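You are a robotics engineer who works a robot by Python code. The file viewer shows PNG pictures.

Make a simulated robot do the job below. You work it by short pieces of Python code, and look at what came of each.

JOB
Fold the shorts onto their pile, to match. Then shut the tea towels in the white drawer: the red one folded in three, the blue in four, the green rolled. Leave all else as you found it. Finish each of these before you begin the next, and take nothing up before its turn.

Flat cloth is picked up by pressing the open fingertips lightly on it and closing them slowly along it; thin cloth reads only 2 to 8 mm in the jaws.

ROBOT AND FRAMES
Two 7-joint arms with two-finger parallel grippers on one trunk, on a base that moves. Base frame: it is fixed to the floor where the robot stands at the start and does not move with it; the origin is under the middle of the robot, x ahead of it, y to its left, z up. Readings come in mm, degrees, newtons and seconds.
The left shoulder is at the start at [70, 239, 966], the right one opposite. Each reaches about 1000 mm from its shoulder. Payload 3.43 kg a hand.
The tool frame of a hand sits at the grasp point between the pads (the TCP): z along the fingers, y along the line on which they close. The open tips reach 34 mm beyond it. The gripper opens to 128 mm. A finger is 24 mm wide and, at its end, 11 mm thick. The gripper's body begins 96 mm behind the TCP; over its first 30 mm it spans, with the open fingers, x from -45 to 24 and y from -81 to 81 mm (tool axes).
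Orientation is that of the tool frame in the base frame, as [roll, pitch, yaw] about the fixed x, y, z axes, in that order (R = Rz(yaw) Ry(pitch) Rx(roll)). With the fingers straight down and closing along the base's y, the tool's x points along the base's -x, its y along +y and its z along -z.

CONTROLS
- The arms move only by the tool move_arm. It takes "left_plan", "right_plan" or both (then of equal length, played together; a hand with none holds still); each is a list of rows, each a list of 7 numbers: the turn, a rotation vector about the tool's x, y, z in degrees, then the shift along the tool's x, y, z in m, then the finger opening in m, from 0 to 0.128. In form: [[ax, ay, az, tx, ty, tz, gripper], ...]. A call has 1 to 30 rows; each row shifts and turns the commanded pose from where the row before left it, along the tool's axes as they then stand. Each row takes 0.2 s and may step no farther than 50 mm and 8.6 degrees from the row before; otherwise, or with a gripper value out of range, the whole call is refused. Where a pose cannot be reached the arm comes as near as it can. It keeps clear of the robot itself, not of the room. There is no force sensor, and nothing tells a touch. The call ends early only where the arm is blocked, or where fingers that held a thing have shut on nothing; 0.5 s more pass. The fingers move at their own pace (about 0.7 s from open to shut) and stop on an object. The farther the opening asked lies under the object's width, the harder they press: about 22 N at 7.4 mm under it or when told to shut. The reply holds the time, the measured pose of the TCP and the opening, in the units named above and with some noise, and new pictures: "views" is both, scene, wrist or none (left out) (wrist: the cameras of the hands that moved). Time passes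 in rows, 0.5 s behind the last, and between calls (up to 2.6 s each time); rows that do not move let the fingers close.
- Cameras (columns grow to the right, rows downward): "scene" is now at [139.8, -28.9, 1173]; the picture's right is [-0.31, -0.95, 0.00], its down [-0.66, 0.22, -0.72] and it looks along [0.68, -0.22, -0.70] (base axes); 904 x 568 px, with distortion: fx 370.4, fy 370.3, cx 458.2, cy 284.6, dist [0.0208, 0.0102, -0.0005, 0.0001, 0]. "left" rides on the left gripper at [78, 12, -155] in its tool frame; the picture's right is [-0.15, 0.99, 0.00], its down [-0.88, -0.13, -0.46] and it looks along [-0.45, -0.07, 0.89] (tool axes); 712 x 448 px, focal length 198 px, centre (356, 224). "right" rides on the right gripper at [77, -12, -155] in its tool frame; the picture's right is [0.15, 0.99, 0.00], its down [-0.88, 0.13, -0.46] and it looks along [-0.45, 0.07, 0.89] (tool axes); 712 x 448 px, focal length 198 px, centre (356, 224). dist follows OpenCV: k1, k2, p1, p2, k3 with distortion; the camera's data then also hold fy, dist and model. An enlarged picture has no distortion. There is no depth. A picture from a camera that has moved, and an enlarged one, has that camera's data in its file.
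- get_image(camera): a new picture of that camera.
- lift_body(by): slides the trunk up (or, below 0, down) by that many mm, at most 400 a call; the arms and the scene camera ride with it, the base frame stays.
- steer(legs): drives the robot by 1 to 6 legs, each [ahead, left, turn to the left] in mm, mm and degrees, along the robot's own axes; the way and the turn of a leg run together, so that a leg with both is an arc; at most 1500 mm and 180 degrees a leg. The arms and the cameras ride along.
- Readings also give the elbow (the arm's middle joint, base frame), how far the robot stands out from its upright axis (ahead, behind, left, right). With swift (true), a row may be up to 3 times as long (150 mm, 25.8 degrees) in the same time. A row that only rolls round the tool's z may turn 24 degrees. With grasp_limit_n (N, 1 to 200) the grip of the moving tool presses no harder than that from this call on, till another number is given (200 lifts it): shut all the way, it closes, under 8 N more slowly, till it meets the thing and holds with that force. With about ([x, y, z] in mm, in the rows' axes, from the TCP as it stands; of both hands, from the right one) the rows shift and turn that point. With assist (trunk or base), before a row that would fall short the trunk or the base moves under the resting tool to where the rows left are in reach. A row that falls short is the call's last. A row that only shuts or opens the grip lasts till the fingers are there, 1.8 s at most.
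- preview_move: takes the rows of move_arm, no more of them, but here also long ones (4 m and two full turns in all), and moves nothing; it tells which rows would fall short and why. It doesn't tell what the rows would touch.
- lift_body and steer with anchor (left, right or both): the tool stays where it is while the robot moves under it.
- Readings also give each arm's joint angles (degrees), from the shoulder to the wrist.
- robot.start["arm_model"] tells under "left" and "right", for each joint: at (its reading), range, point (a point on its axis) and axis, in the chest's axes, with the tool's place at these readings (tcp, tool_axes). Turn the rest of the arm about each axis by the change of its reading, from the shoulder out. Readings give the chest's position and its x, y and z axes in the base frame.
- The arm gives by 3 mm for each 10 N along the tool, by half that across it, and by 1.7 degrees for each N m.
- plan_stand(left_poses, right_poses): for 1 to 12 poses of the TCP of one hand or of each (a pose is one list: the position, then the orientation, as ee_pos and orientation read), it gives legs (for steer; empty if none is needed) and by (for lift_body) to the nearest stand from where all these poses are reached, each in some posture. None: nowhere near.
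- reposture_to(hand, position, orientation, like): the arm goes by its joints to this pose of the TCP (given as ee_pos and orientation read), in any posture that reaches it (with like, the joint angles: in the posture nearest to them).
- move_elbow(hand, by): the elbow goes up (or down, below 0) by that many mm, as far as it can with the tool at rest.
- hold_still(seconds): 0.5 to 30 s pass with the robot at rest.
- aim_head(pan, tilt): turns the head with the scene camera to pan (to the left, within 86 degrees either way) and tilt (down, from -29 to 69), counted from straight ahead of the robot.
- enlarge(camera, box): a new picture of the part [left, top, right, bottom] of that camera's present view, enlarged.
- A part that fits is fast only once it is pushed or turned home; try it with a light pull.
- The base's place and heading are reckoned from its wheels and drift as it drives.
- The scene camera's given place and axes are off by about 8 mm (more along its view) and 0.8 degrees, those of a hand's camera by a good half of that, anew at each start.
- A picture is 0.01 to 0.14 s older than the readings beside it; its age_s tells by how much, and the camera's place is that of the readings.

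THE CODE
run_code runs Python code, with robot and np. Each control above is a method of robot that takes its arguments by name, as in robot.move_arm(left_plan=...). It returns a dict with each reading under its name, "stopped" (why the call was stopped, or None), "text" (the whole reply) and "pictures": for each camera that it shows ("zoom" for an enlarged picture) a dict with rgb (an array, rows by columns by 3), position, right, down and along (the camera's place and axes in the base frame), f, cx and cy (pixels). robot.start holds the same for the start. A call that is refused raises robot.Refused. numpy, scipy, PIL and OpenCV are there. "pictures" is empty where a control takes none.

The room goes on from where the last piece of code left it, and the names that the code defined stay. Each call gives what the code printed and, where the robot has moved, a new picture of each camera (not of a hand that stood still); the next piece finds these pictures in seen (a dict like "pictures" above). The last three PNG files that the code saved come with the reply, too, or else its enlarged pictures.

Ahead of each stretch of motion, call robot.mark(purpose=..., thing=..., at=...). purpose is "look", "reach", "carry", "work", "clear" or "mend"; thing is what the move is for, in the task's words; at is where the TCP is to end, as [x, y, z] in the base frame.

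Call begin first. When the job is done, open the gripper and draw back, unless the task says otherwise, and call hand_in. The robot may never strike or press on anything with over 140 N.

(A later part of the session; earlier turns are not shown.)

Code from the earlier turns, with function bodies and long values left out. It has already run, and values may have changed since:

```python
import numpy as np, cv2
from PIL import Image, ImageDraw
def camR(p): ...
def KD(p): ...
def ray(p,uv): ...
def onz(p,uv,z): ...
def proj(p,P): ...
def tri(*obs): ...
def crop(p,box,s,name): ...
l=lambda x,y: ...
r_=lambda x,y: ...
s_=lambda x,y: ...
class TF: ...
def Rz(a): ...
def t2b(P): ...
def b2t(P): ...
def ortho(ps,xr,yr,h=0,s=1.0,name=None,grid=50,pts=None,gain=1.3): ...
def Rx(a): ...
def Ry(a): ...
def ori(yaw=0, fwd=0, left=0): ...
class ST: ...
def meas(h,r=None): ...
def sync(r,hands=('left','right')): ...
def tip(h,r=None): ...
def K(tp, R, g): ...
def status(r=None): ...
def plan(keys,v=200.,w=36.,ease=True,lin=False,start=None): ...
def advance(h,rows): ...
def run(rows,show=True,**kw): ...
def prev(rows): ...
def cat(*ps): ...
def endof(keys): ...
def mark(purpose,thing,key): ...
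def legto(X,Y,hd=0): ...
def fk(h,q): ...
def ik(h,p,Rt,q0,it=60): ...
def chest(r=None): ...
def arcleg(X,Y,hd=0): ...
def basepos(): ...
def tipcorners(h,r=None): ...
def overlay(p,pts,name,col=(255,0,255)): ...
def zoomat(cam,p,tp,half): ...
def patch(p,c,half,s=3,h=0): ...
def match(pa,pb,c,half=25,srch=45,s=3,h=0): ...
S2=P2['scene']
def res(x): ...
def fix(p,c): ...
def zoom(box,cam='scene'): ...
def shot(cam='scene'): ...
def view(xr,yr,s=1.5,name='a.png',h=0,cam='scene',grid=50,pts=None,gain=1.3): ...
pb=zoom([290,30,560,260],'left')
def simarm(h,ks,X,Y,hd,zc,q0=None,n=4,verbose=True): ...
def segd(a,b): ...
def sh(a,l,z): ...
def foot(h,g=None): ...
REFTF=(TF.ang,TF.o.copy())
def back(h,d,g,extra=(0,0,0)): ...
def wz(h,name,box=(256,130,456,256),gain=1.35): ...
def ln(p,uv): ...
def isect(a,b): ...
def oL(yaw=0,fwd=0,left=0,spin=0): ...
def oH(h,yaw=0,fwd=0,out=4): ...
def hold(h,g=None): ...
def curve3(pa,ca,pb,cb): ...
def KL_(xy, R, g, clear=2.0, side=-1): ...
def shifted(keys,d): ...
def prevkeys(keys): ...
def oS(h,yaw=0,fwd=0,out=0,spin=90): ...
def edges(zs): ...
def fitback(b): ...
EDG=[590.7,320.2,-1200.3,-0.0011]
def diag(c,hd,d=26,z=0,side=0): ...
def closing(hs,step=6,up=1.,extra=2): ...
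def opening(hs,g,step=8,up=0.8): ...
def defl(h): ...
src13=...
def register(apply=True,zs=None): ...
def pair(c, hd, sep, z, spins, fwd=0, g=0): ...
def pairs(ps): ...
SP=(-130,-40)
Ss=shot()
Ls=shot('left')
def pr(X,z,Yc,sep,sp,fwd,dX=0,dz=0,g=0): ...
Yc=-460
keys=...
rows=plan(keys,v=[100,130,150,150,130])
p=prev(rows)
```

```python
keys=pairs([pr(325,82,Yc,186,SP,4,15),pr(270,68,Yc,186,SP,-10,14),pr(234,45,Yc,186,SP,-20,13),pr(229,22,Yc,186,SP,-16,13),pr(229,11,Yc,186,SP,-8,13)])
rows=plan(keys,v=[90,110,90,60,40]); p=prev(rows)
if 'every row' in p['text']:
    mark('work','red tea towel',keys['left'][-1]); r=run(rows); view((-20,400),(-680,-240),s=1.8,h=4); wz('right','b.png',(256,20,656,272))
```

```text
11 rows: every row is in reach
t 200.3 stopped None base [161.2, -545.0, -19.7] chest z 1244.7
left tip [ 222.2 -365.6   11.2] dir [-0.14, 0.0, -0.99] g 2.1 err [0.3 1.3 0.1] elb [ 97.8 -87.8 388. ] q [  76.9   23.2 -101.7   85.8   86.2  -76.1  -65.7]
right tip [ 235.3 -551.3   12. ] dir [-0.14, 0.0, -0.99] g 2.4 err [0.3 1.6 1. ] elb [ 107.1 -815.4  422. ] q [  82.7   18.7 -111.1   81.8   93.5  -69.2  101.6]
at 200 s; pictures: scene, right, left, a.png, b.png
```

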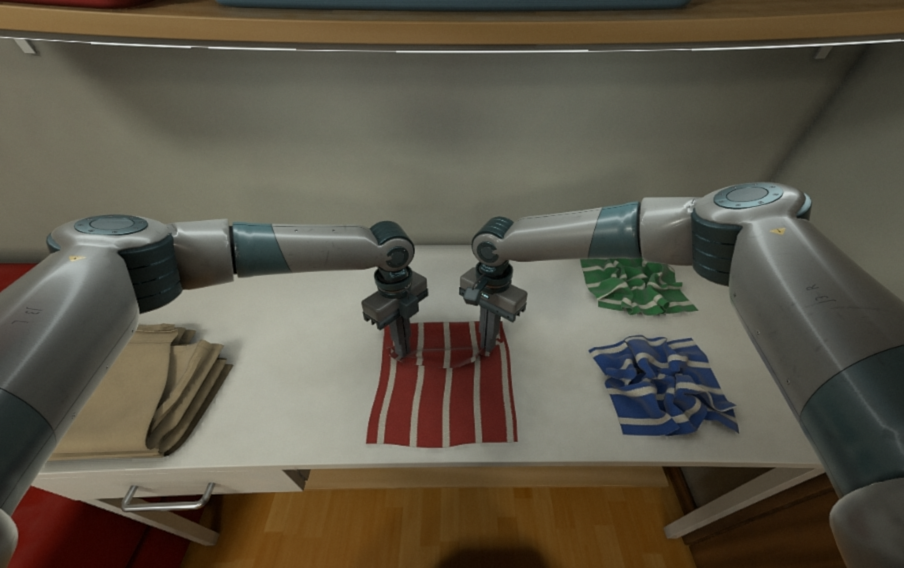

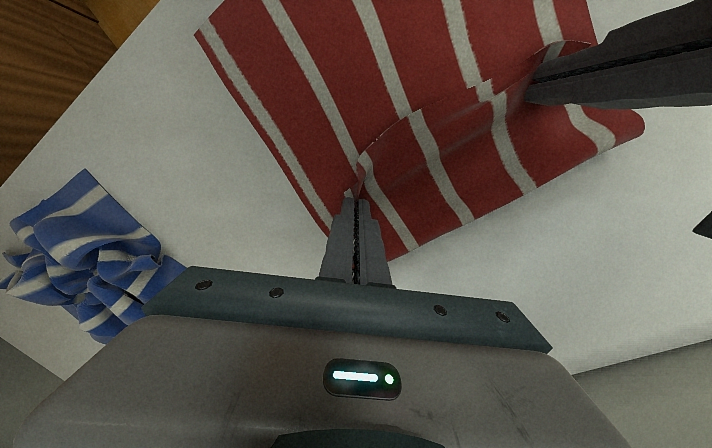

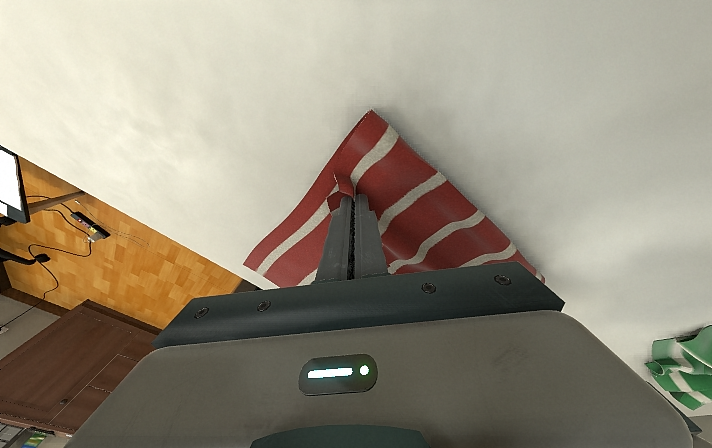

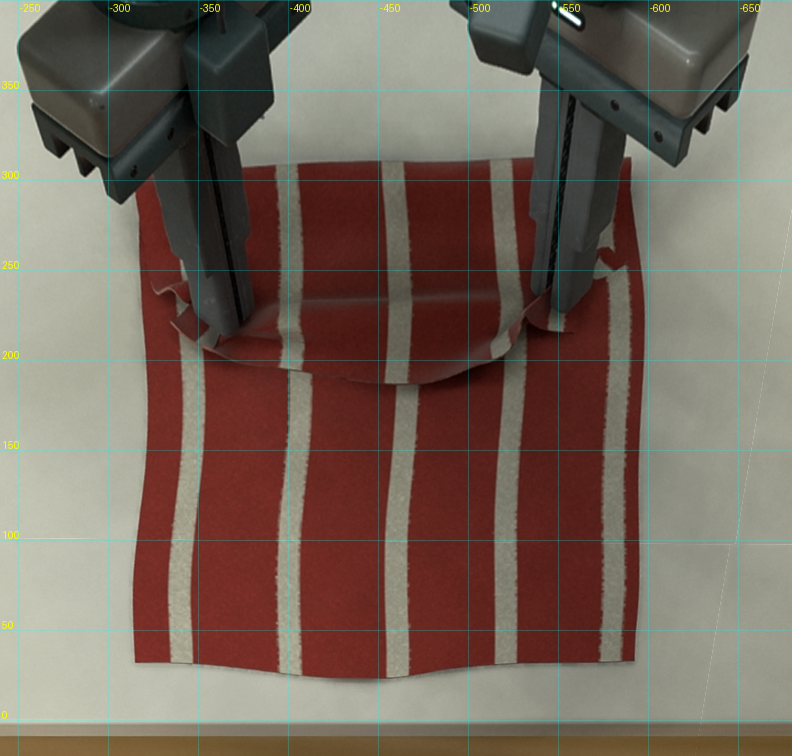

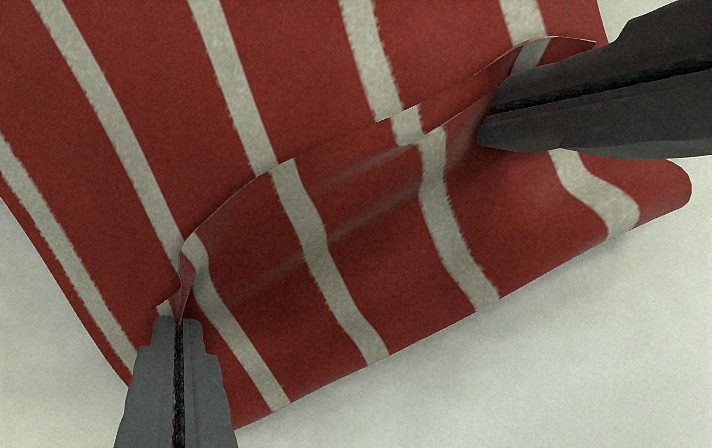

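```python
k1={'left':[K([217,-364,10],oL(0,-6,0,-131),0),K([208,-355,13],oL(0,-4,0,-132),34)],'right':[K([230,-555,10],oL(0,-6,0,-41),0),K([221,-564,13],oL(0,-4,0,-42),34)]}
cL=(33,-314);cR=(33,-592)
k2={'left':[K([195,-348,45],oL(0,0,0,-135),40),K([100,-344,50],oL(0,0,0,-135),46),K(diag(cL,-45,42,z=22),oL(0,0,0,-135),46)],
    'right':[K([208,-570,45],oL(0,0,0,-45),40),K([100,-562,50],oL(0,0,0,-45),46),K(diag(cR,45,42,z=22),oL(0,0,0,-45),46)]}
rows=cat(plan(k1,v=[30,25]),plan(k2,v=[100,170,120],start=endof(k1))); p=prev(rows)
if 'every row' in p['text']:
    mark('reach','red tea towel',k2['left'][-1]); r=run(rows); view((-20,400),(-680,-240),s=1.8,h=4)
```

```text
14 rows: every row is in reach
t 204.4 stopped None base [161.2, -545.0, -19.7] chest z 1243.7
left tip [  62.2 -342.1   22. ] dir [-0.0, 0.0, -1.0] g 46.2 err [0.1 1.6 0. ] elb [ 65.5 -16.5 384. ] q [  75.7   33.5 -107.4  124.5   65.2  -76.9  -38.5]
right tip [  61.8 -561.7   21.1] dir [-0.0, 0.0, -1.0] g 45.5 err [-0.7  0.8 -0.9] elb [  90.5 -867.8  434. ] q [  84.7   26.  -118.5  122.7   67.7  -67.3  146.8]
at 204 s; pictures: scene, right, left, a.png
```

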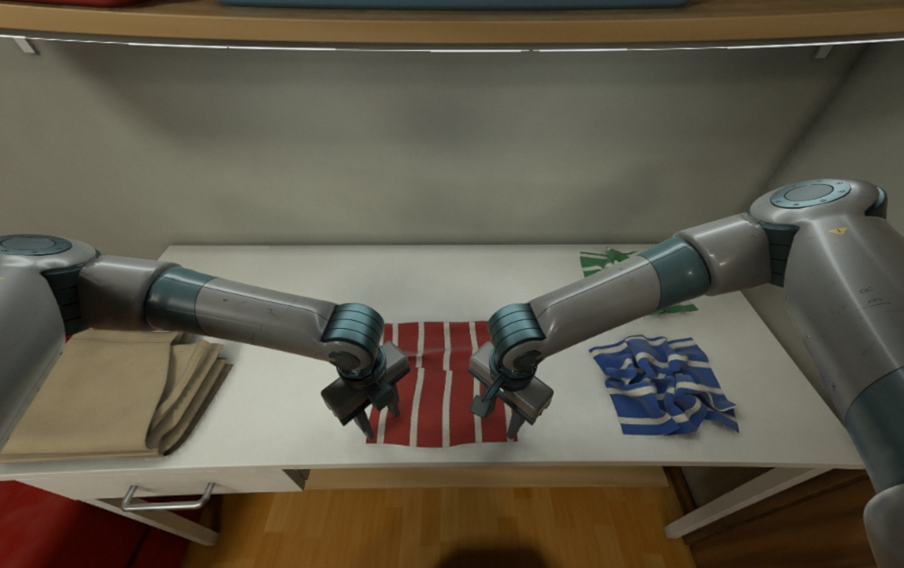

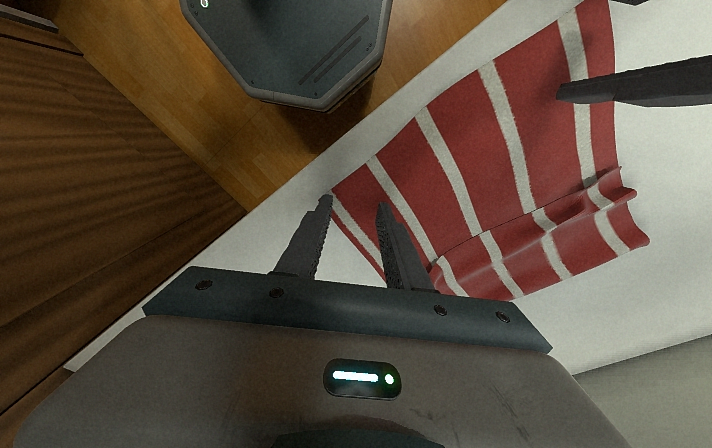

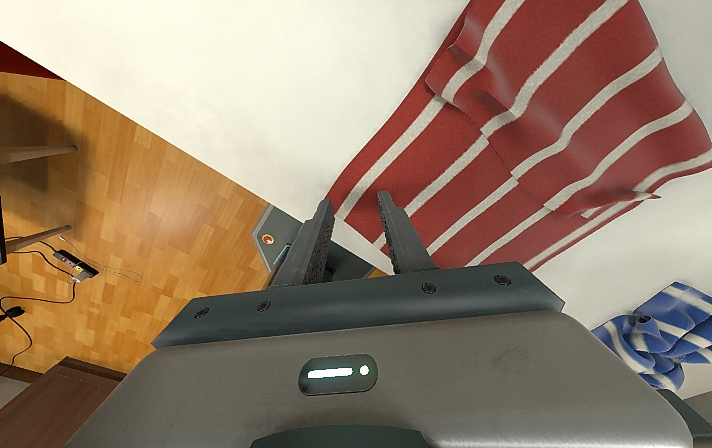

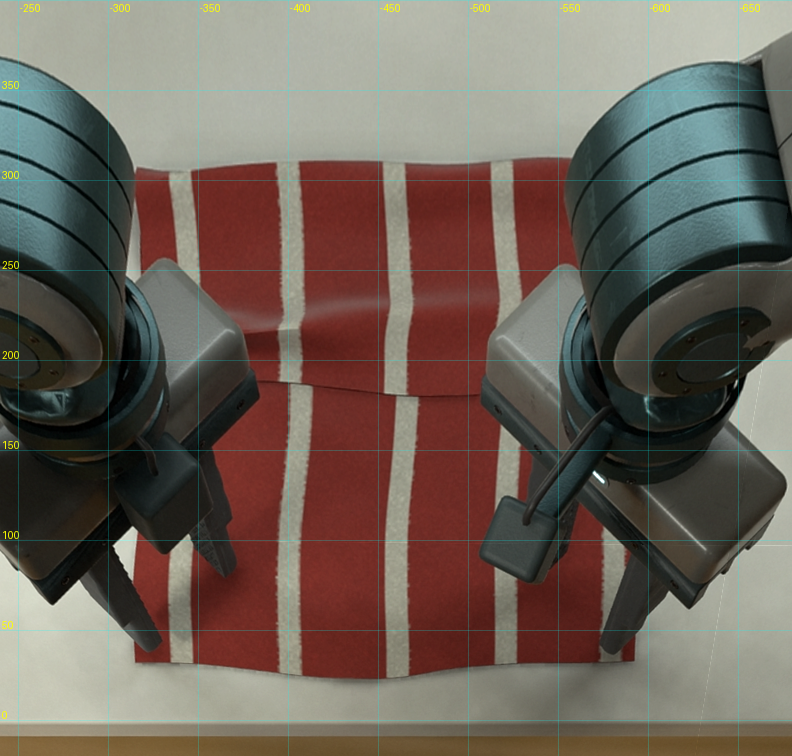

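```python
view((120,340),(-640,-280),s=2.4,h=5,cam='left',gain=1.2);view((120,340),(-640,-280),s=2.4,h=5,cam='right',name='b.png',gain=1.2);wz('right','c.png',(500,120,680,270));
```

```text
at 204 s; pictures: a.png, b.png, c.png
```

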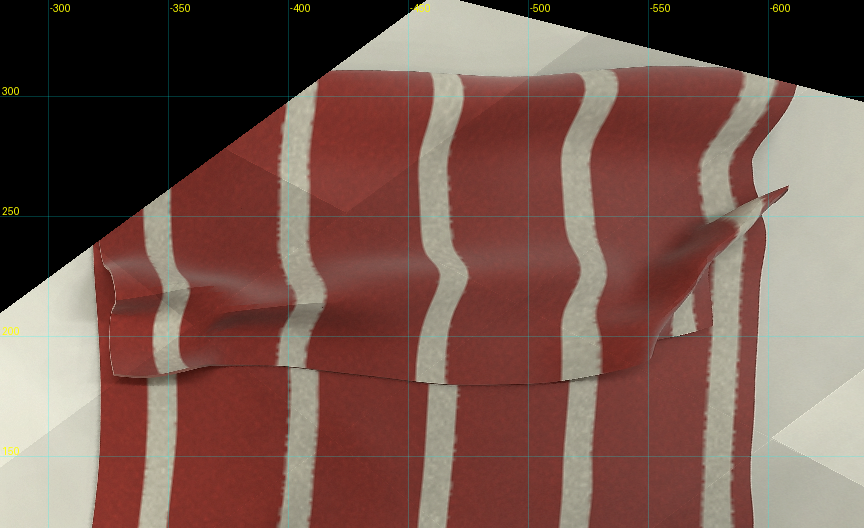

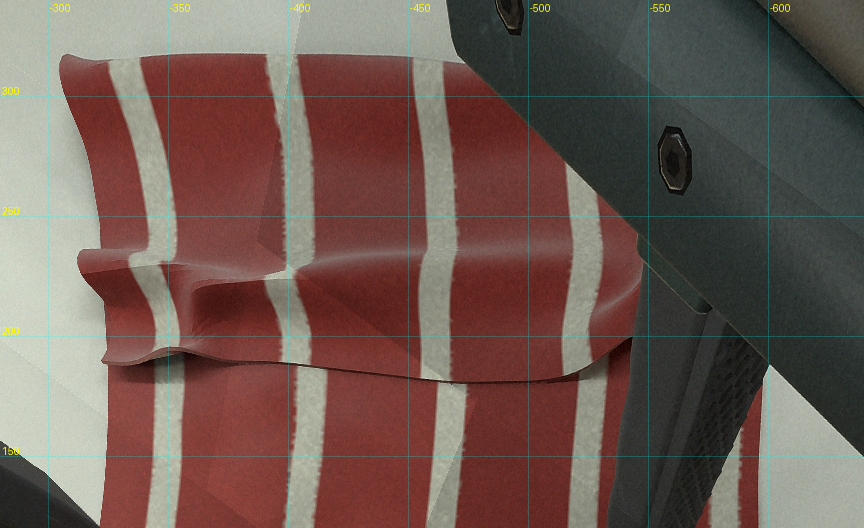

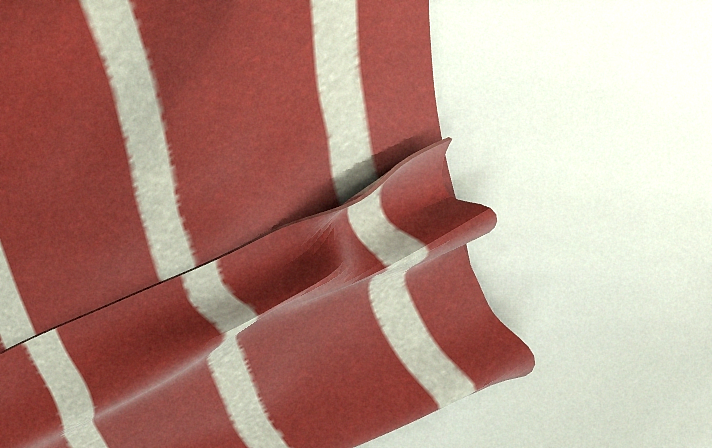

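```python
src14=r'''
def closing(hs,step=6,up=1.,extra=2,shift=None):
    g0=max(ST.g[h] for h in hs); n=int(np.ceil(g0/step)); rows={}
    for h in hs:
        R=ST.cmd[h][1]; d=R.T@np.array([0,0,up/1000./(n+extra)]); s=np.zeros(3)
        if shift is not None: s=R.T@Rz(TF.ang)@np.array([*shift[h][:2],0])/1000./n
        rows[h]=[[0,0,0,*map(float,d+(s if i<n else 0)),float(ST.g[h]*max(0,1-(i+1)/n))/1000] for i in range(n+extra)]
    return rows
def uvec(hd,d): return d*np.array([np.cos(np.radians(hd)),np.sin(np.radians(hd))])
def pinch(keys,thing,shift=None,v=35,lim=(0.8,7)):
    hs=list(keys); mark('reach',thing,keys[hs[0]][-1]); run(plan(keys,v=v),show=False)
    d=[defl(h) for h in hs]; print('deflection',np.array(d))
    if all(lim[0]<x<lim[1] for x in d):
        mark('work',thing,keys[hs[0]][-1]); run(closing(hs,shift=shift)); return True
    status(); return False
'''
open('h.py','a').write(src14); exec(src14)
keys={'left':[K(diag(cL,-45,40,z=0),oL(0,0,0,-135),42)],'right':[K(diag(cR,45,40,z=0),oL(0,0,0,-45),42)]}
ok=pinch(keys,'red tea towel',shift={'left':uvec(-45,17),'right':uvec(45,17)})
wz('left','a.png');wz('right','b.png');
```

```text
deflection [3.1 3.5]
t 208.0 stopped None base [161.2, -545.0, -19.7] chest z 1243.7
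left tip [  72.5 -352.4    3.2] dir [0.0, 0.0, -1.0] g 2.4 err [-0.2  1.9  2.2] elb [ 69.2 -30.1 372. ] q [  74.1   31.4 -107.6  120.5   64.4  -75.9  -40.2]
right tip [  71.4 -551.8    3.6] dir [0.0, -0.01, -1.0] g 5.2 err [-1.8  0.8  2.6] elb [  93.4 -855.2  419. ] q [  82.7   24.1 -118.2  118.7   67.5  -67.1  145.3]
at 208 s; pictures: scene, right, left, a.png, b.png
```

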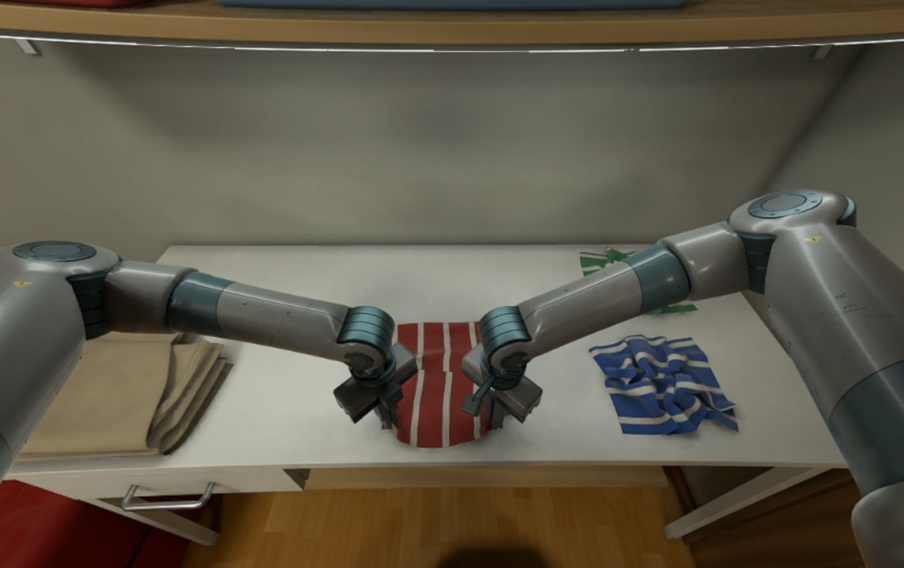

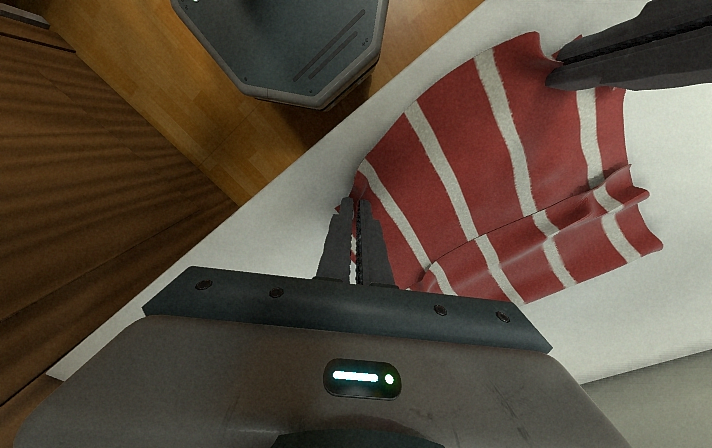

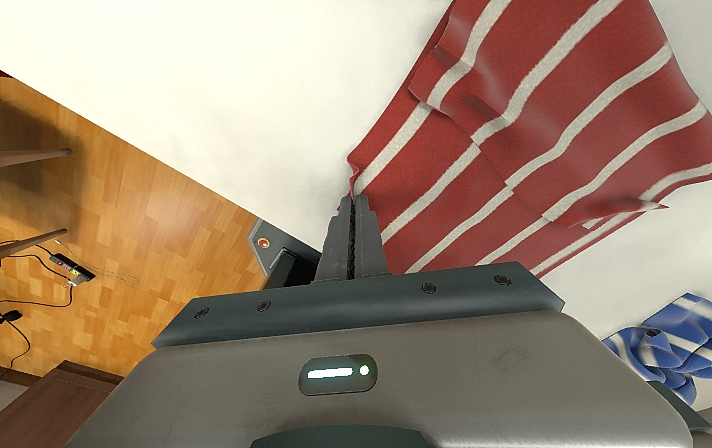

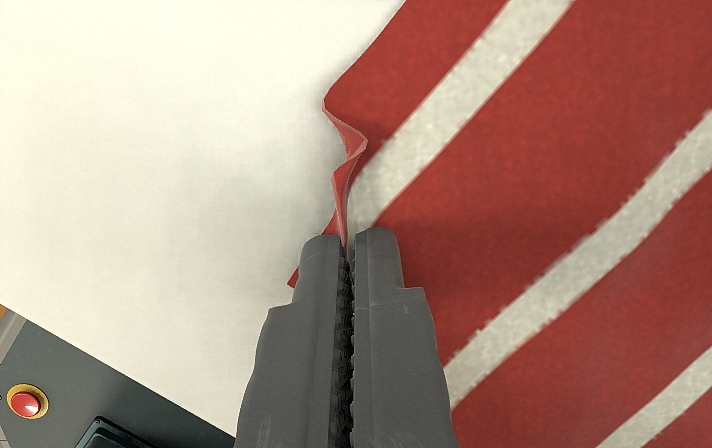

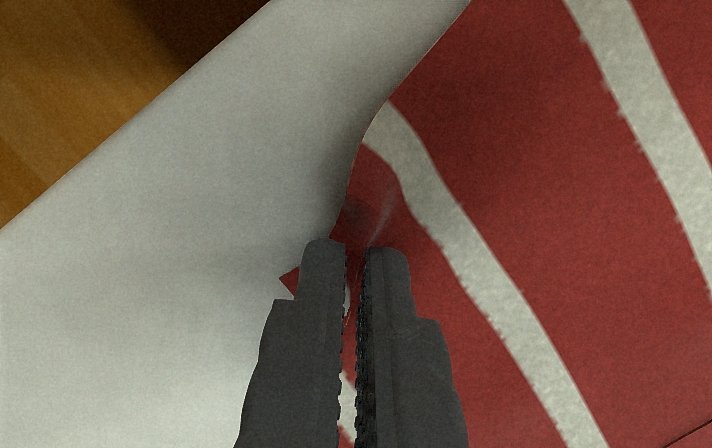

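```python
def pr(X,z,Yc,sep,sp,fwd,dX=0,dz=0,g=0,out=0):
    return K([X-dX/2,Yc+sep/2,z-dz/2],oL(0,fwd,-out,sp[0]),g),K([X+dX/2,Yc-sep/2,z+dz/2],oL(0,fwd,out,sp[1]),g)
SP=(-135,-45); Yc=-453
keys=pairs([pr(85,40,Yc,197,SP,-5,out=2),pr(130,78,Yc,194,SP,-15,1,out=5),pr(190,85,Yc,193,SP,-25,2,out=8),pr(238,54,Yc,193,SP,-30,3,out=10),pr(254,22,Yc,193,SP,-31,4,out=10)])
rows=plan(keys,v=[80,110,110,90,60]); p=prev(rows)
if 'every row' in p['text']:
    mark('work','red tea towel',keys['left'][-1]); r=run(rows); view((100,400),(-680,-240),s=1.8,h=8); wz('right','b.png',(256,20,656,272));wz('scene','c.png',(360,270,530,390))
```

```text
16 rows: every row is in reach
!! time: 209.1
left_ee_pos: [630.1, -591.4, 826.4]
left_orientation: [-178.2, 4.1, 25.9]
left_grip_width: 2.4
left_joint angles: [77.0, 33.0, -104.6, 119.1, 73.5, -75.3, -45.5]
left_elbow: [725.0, -273.0, 1151.0]
right_ee_pos: [563.1, -779.8, 825.7]
right_orientation: [-178.3, -4.2, 115.7]
right_grip_width: 0.0
right_joint angles: [86.0, 26.0, -116.1, 117.3, 77.2, -65.3, 138.3]
right_elbow: [467.0, -1081.0, 1202.0]
left joints allow a turn about the tool's z of: [130.0, -230.0]
right joints allow a turn about the tool's z of: [40.0, -310.0]
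trunk travel left (down, up): [-724.0, 216.0]
robot x, y, heading: [161.2, -545.0, -19.7]
stands out: [550.0, 300.0, 520.0, 480.0]
chest position: [169.3, -547.1, 1243.5]
chest axes: [[0.9409, -0.3387, -0.0043], [0.3387, 0.9409, -0.0001], [0.0041, -0.0013, 1.0]]
head pan, tilt: [0.0, 47.1]
stopped in row 3 (right hand): the held thing left the tool; the commanded pose is now the measured one
t 209.1 stopped stopped in row 3 (right hand): the held thing left the tool; the commanded pose is now the measured one base [161.2, -545.0, -19.7] chest z 1243.5
left tip [  82.8 -353.1   34.5] dir [-0.07, -0.03, -1.0] g 2.4 err [0. 0. 0.] elb [ 70.  -20.2 393. ] q [  77.    33.  -104.6  119.1   73.5  -75.3  -45.5]
right tip [  81.7 -551.    33.8] dir [-0.07, 0.03, -1.0] g 0.0 err [0. 0. 0.] elb [  92.7 -868.1  444. ] q [  86.    26.  -116.1  117.3   77.2  -65.3  138.3]
Traceback (most recent call last):
  File "code95", line 7, in <module>
    mark('work','red tea towel',keys['left'][-1]); r=run(rows); view((100,400),(-680,-240),s=1.8,h=8); wz('right','b.png',(256,20,656,272));wz('scene','c.png',(360,270,530,390))
                                                     ~~~^^^^^^
RuntimeError: stopped
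at 209 s; pictures: scene, right, left
```

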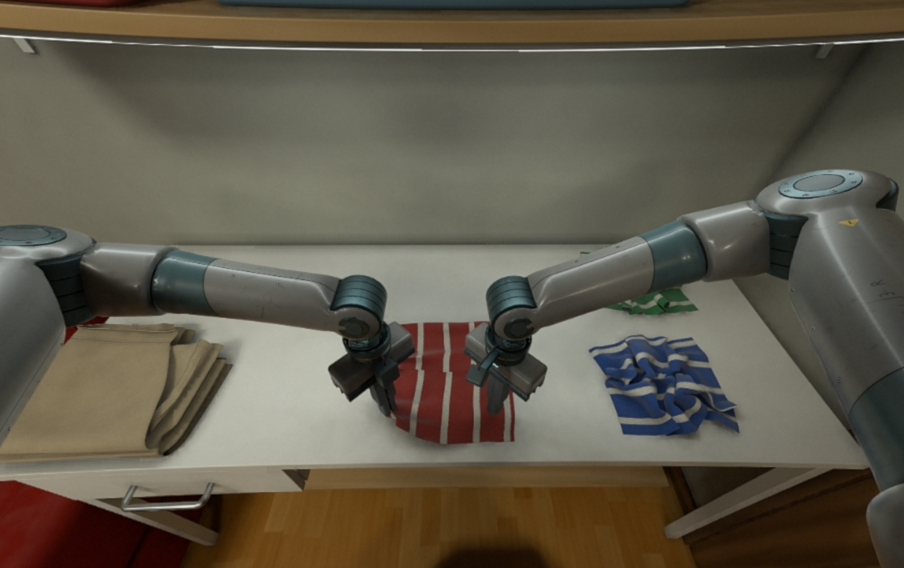

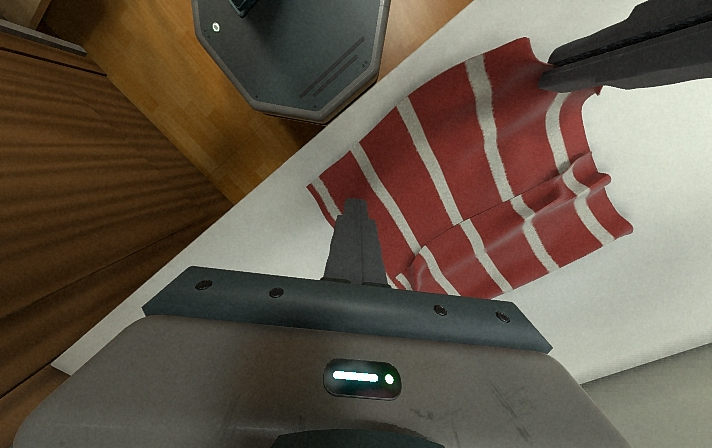

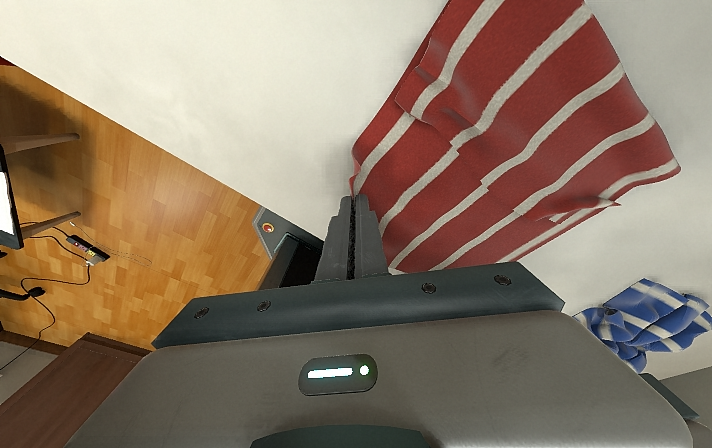

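```python
ST.g={'left':0,'right':0}
view((-10,200),(-640,-400),s=3,h=2,cam='right',grid=25);
```

```text
at 209 s; pictures: a.png
```

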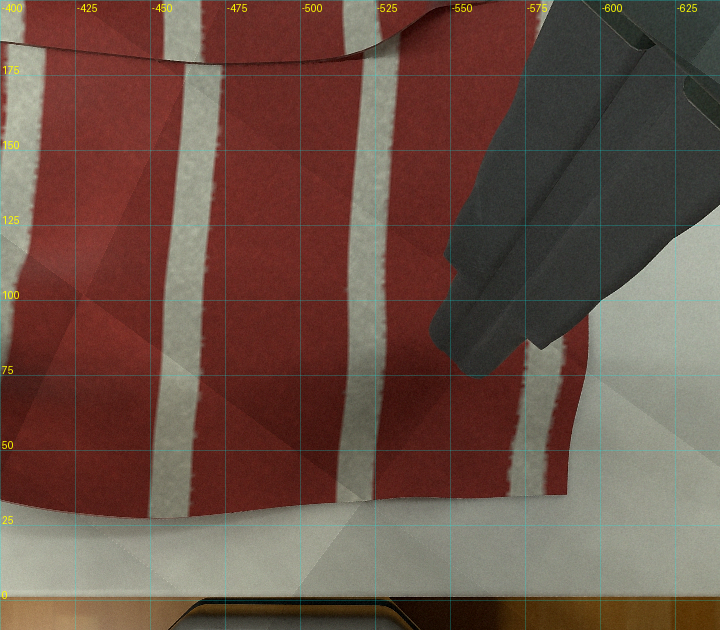

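```python
cR=(35,-589)
keys={'right':[K(diag(cR,45,46,z=24),oL(0,0,0,-45),48),K(diag(cR,45,43,z=14),oL(0,0,0,-45),48),K(diag(cR,45,43,z=0),oL(0,0,0,-45),48)]}
mark('mend','red tea towel',keys['right'][-1]); run(plan(keys,v=[30,30,35]),show=False); print(defl('right'))
run(closing(['right'],up=2,extra=3,shift={'right':uvec(45,12)})); wz('right','b.png');
```

```text
3.5
t 213.4 stopped None base [161.2, -545.0, -19.7] chest z 1242.8
left tip [  82.5 -353.1   34.5] dir [-0.07, -0.03, -1.0] g 2.4 err [-0.4  0.1  0. ] elb [ 70.  -20.2 393. ] q [  77.1   33.  -104.6  119.1   73.6  -75.3  -45.5]
right tip [  73.3 -550.2    3.7] dir [-0.0, -0.0, -1.0] g 2.1 err [-0.5  0.2  1.7] elb [  95.  -853.5  422. ] q [  83.2   23.9 -118.5  118.5   68.2  -66.5  145.4]
at 214 s; pictures: scene, right, b.png
```

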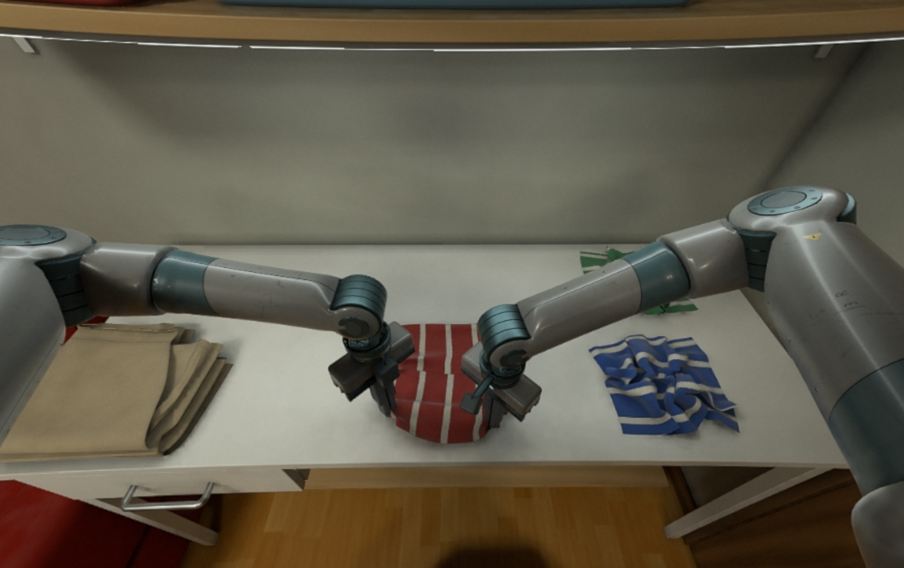

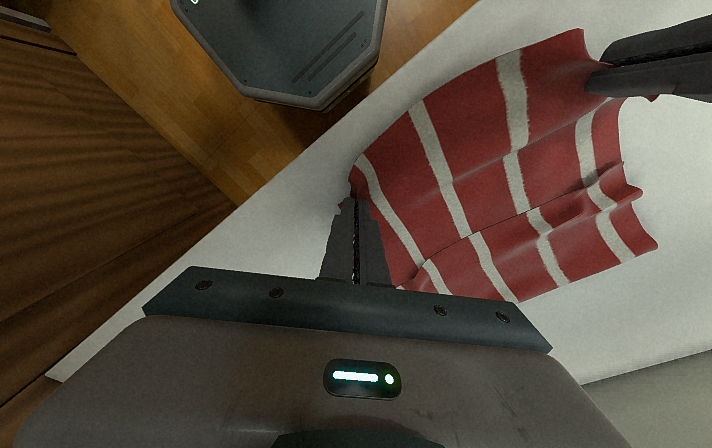

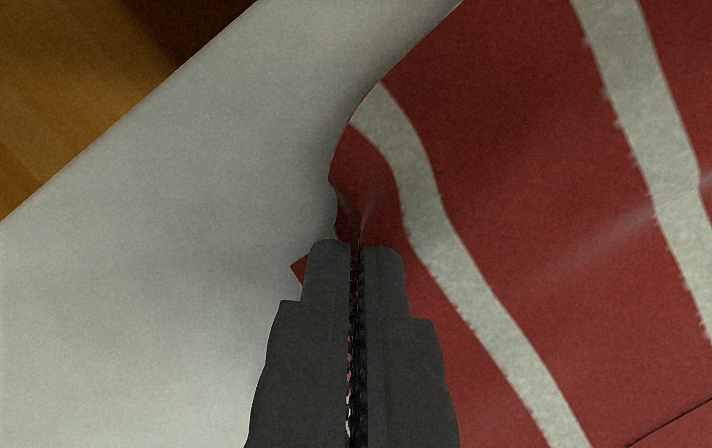

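```python
Yc=-452
keys=pairs([pr(85,40,Yc,195,SP,-5,out=2),pr(130,76,Yc,192,SP,-15,1,out=5),pr(188,82,Yc,191,SP,-25,0,out=8),pr(235,53,Yc,191,SP,-30,0,out=10),pr(251,22,Yc,191,SP,-31,0,out=10)])
rows=plan(keys,v=[70,110,110,90,60]); p=prev(rows)
if 'every row' in p['text']:
    mark('work','red tea towel',keys['left'][-1]); r=run(rows); view((100,400),(-680,-240),s=1.8,h=8); wz('right','b.png',(256,20,656,272));wz('scene','c.png',(360,270,530,390))
```

```text
16 rows: every row is in reach
t 217.4 stopped None base [161.2, -545.0, -19.7] chest z 1243.5
left tip [ 251.1 -356.5   22.9] dir [-0.5, -0.17, -0.85] g 2.4 err [-0.1  0.   1. ] elb [ 105.6 -143.4  361. ] q [ 73.1  15.6 -94.9  50.2 109.2 -91.3 -99.1]
right tip [ 251.  -547.2   21.9] dir [-0.51, 0.18, -0.84] g 2.1 err [ 0.   0.1 -0.1] elb [ 110.  -754.   374.9] q [  76.1   10.7 -103.8   46.   117.3  -88.4   78.7]
at 217 s; pictures: scene, right, left, a.png, b.png, c.png
```

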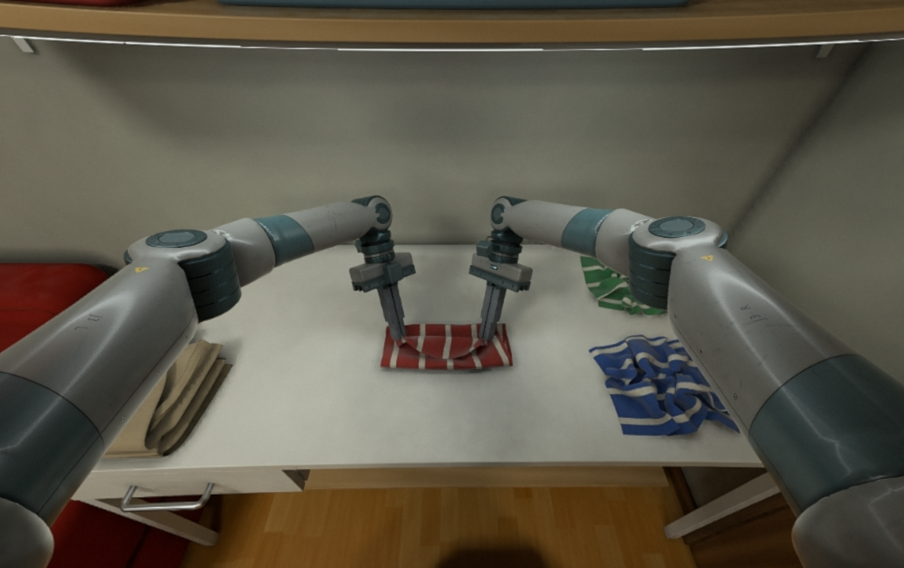

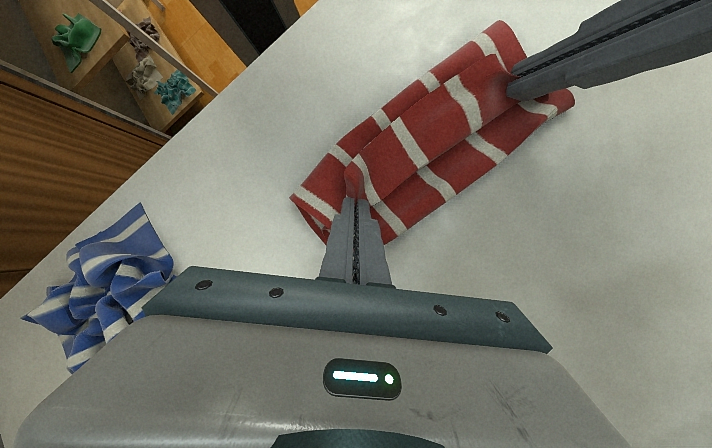

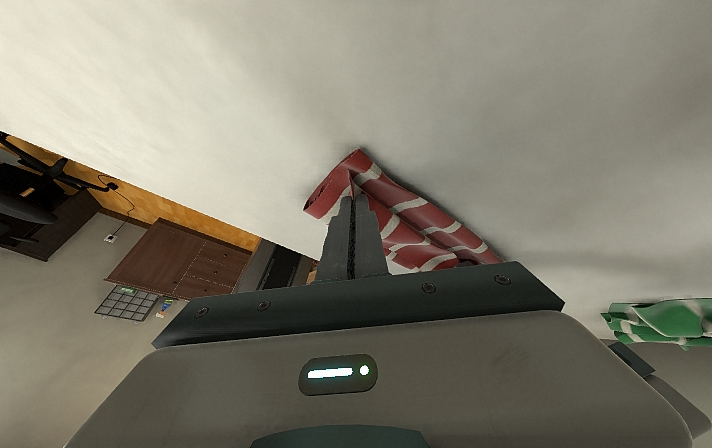

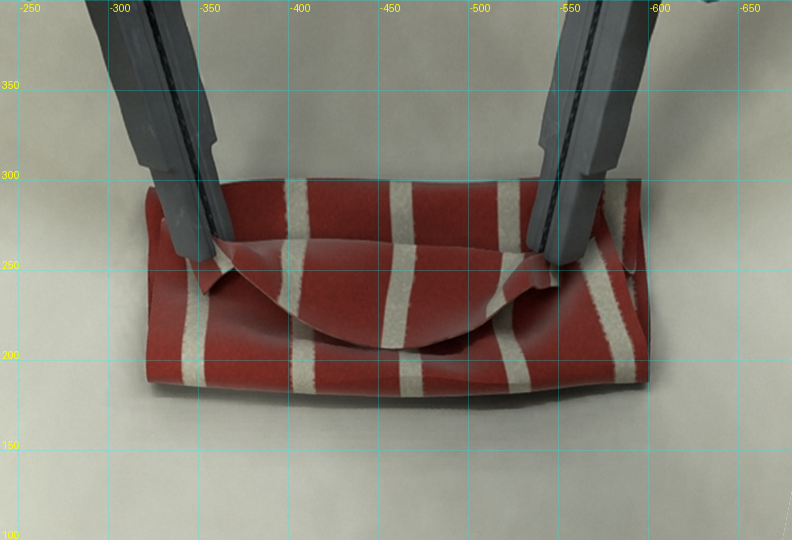

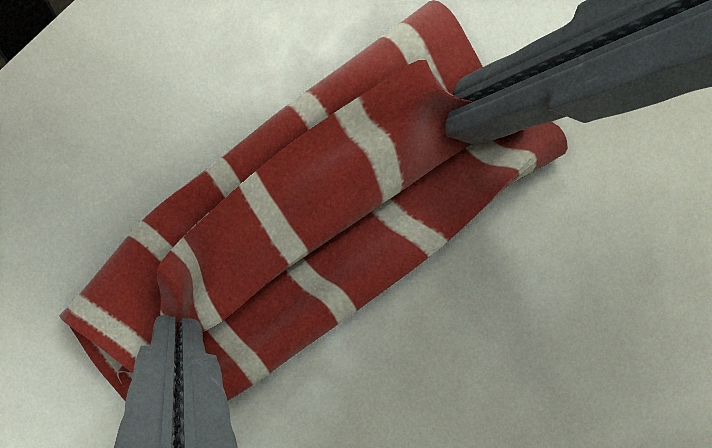

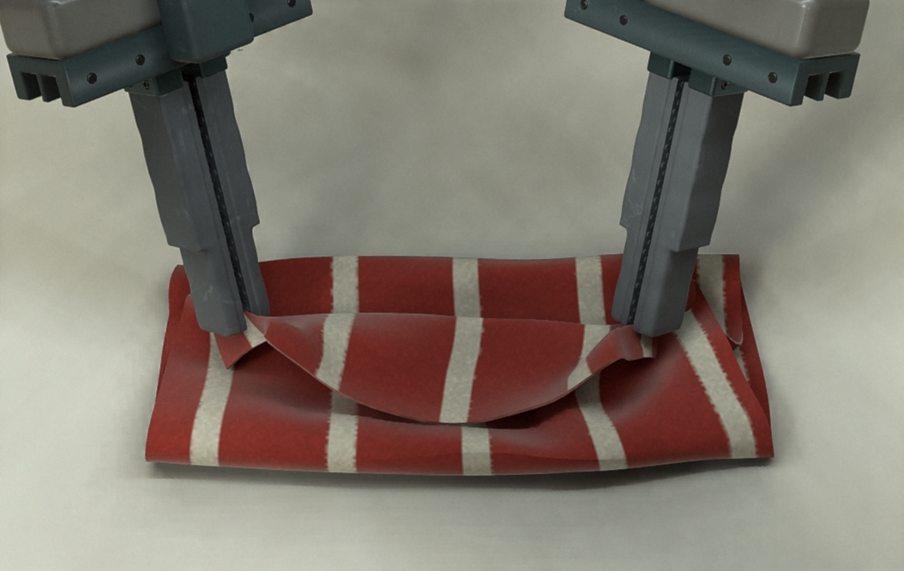

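```python
keys=pairs([pr(250,32,Yc,189,(-92,-85),-29,0,out=14),pr(252,22,Yc,191,(-50,-122),-26,0,out=18)])
rows=plan(keys,v=60,w=40); p=prev(rows)
if 'every row' in p['text']:
    mark('work','red tea towel',keys['left'][-1]); r=run(rows); wz('scene','c.png',(360,270,530,390))
```

```text
12 rows: every row is in reach
t 220.4 stopped None base [161.2, -545.0, -19.7] chest z 1243.1
left tip [ 252.  -356.3   22.4] dir [-0.41, -0.31, -0.86] g 2.4 err [-0.1  0.2  0.4] elb [ 96.6 -93.6 376. ] q [ 75.2  22.4 -99.7  60.3 115.9 -79.1 -13.9]
right tip [ 252.3 -547.3   21.9] dir [-0.42, 0.31, -0.85] g 2.1 err [ 0.4 -0.  -0.2] elb [ 105.4 -804.4  397. ] q [  79.3   17.3 -109.9   57.2  125.3  -75.1  155.3]
at 221 s; pictures: scene, right, left, c.png
```

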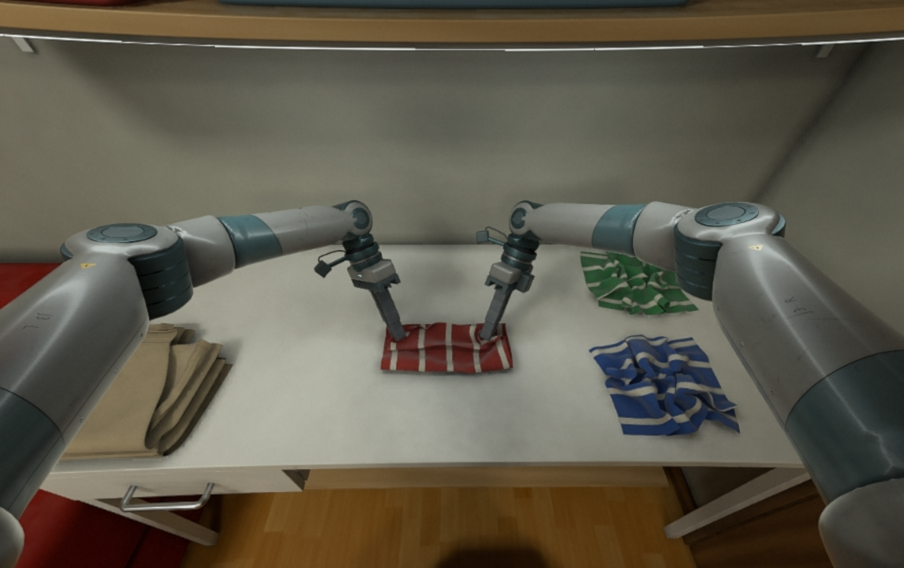

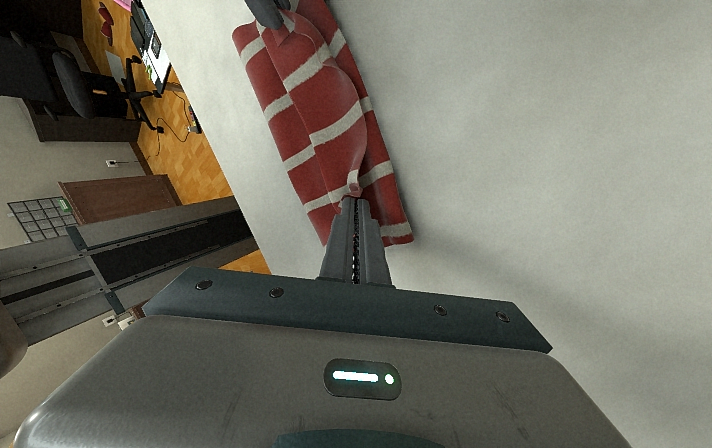

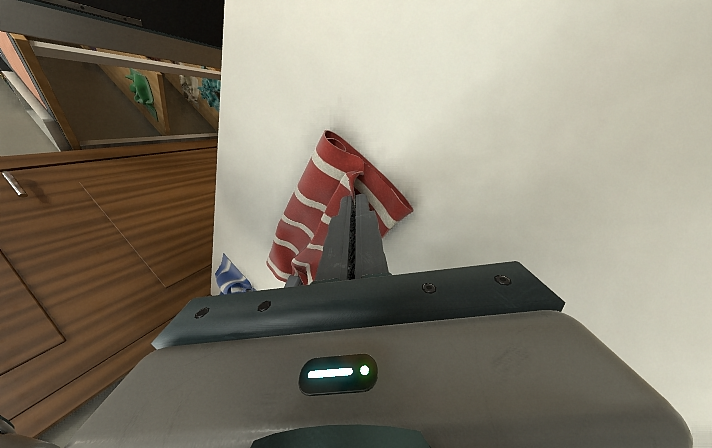

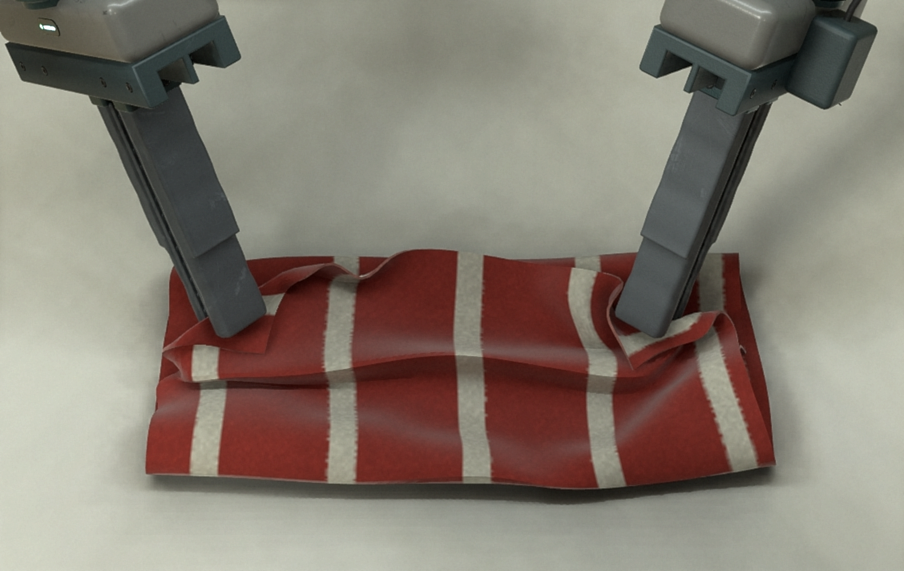

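```python
SP2=(-50,-122)
k1=pairs([pr(264,23,Yc,197,SP2,-22,0,out=15)])
k2=pairs([pr(268,27,Yc,205,SP2,-16,0,out=11,g=24),pr(305,26,Yc,280,SP2,-10,0,out=8,g=24),pr(315,70,Yc,330,(-60,-100),-5,0,out=6,g=30),pr(270,110,Yc,420,(-70,-60),0,0,out=4,g=46)])
rows=cat(plan(k1,v=40),plan(k2,v=[15,70,120,160],w=41,start=endof(k1))); p=prev(rows)
if 'every row' in p['text']:
    mark('clear','red tea towel',k2['left'][-1]); r=run(rows); view((100,400),(-680,-240),s=1.8,h=10); wz('scene','c.png',(360,280,530,390))
```

```text
18 rows: every row is in reach
t 224.8 stopped None base [161.2, -545.0, -19.7] chest z 1244.0
left tip [ 270.7 -242.   111. ] dir [-0.0, -0.07, -1.0] g 45.5 err [ 0.7 -0.3  1. ] elb [ 55.2  22.3 483. ] q [  91.1   39.6 -107.7   94.3   91.7  -69.6  -15.5]
right tip [ 270.2 -662.3  110.1] dir [0.0, 0.07, -1.0] g 46.2 err [ 0.  -0.3  0.1] elb [  66.5 -920.7  516. ] q [  96.9   33.9 -117.5   93.4   96.9  -62.7  115.4]
at 225 s; pictures: scene, right, left, a.png, c.png
```

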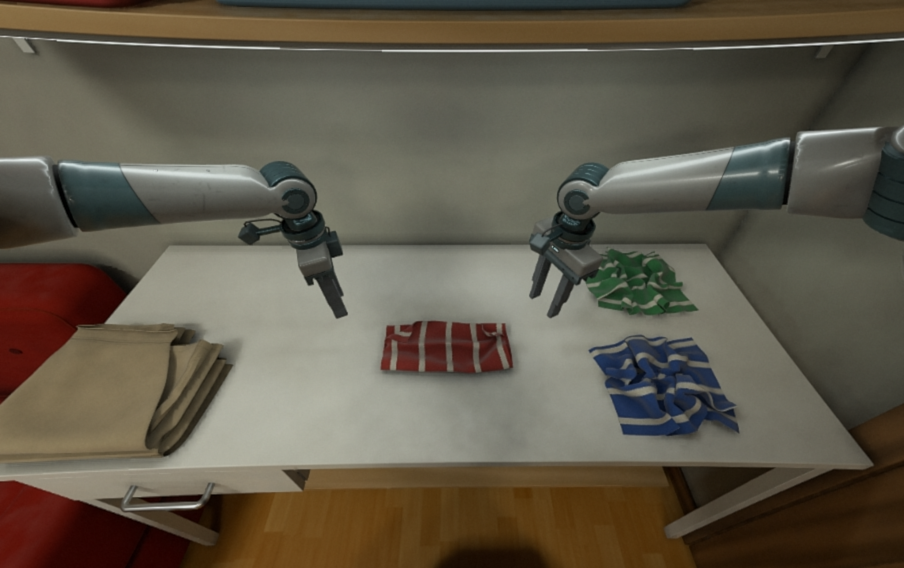

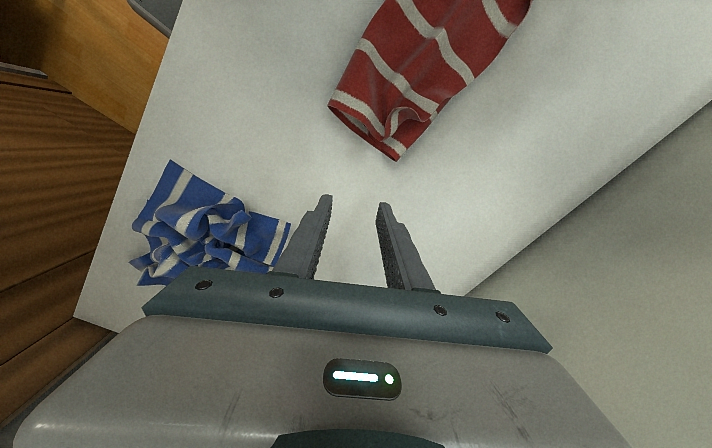

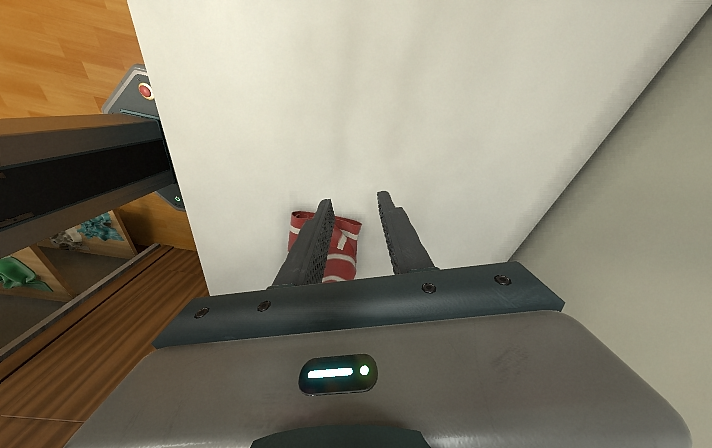

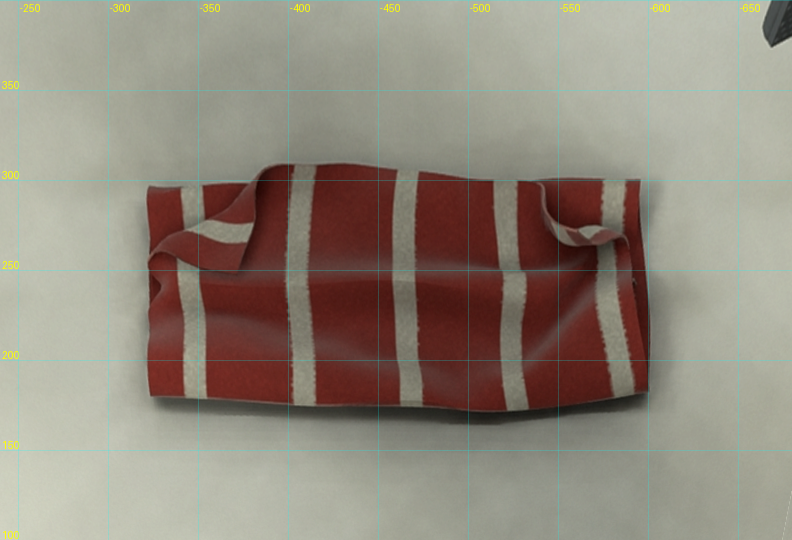

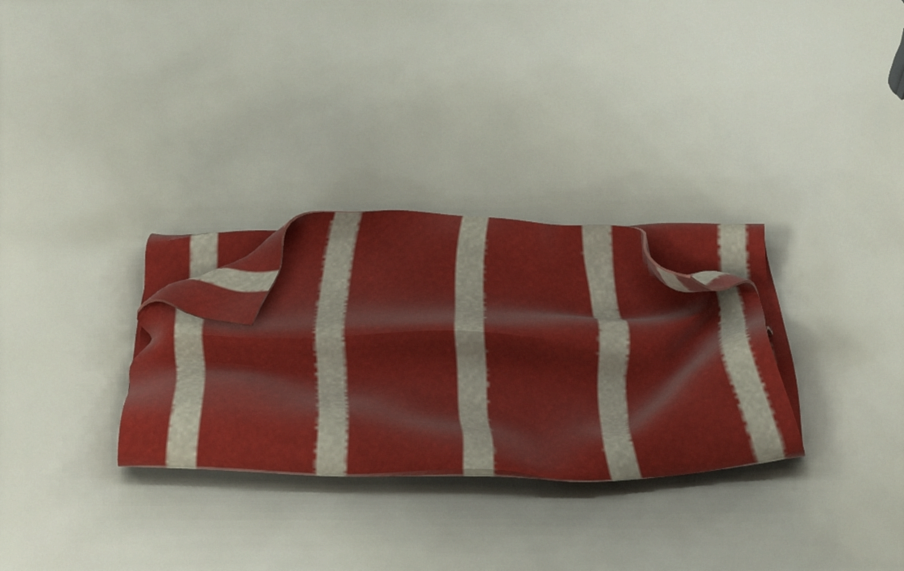

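```python
zh_=wz('scene','a.png',(70,440,320,560)); 
def told(p,TFa,TFo):
    # picture taken under an older table frame -> present base frame
    q=dict(p); A=Rz(TF.ang-TFa); q['position']=A@(np.array(p['position'])-[*TFo,TF.z])+[*TF.o,TF.z]
    for k in('right','down','along'): q[k]=A@np.array(p[k])
    return q
pbo=told(pb,*REFTF); S2o=told(fix(S2,'scene'),*REFTF); Image.fromarray(pb['rgb']).crop((100,20,340,160)).resize((960,560)).save('b.png')
crop(S2,(120,425,380,490),4,'c.png')
```

```text
at 225 s; pictures: a.png, b.png, c.png
```

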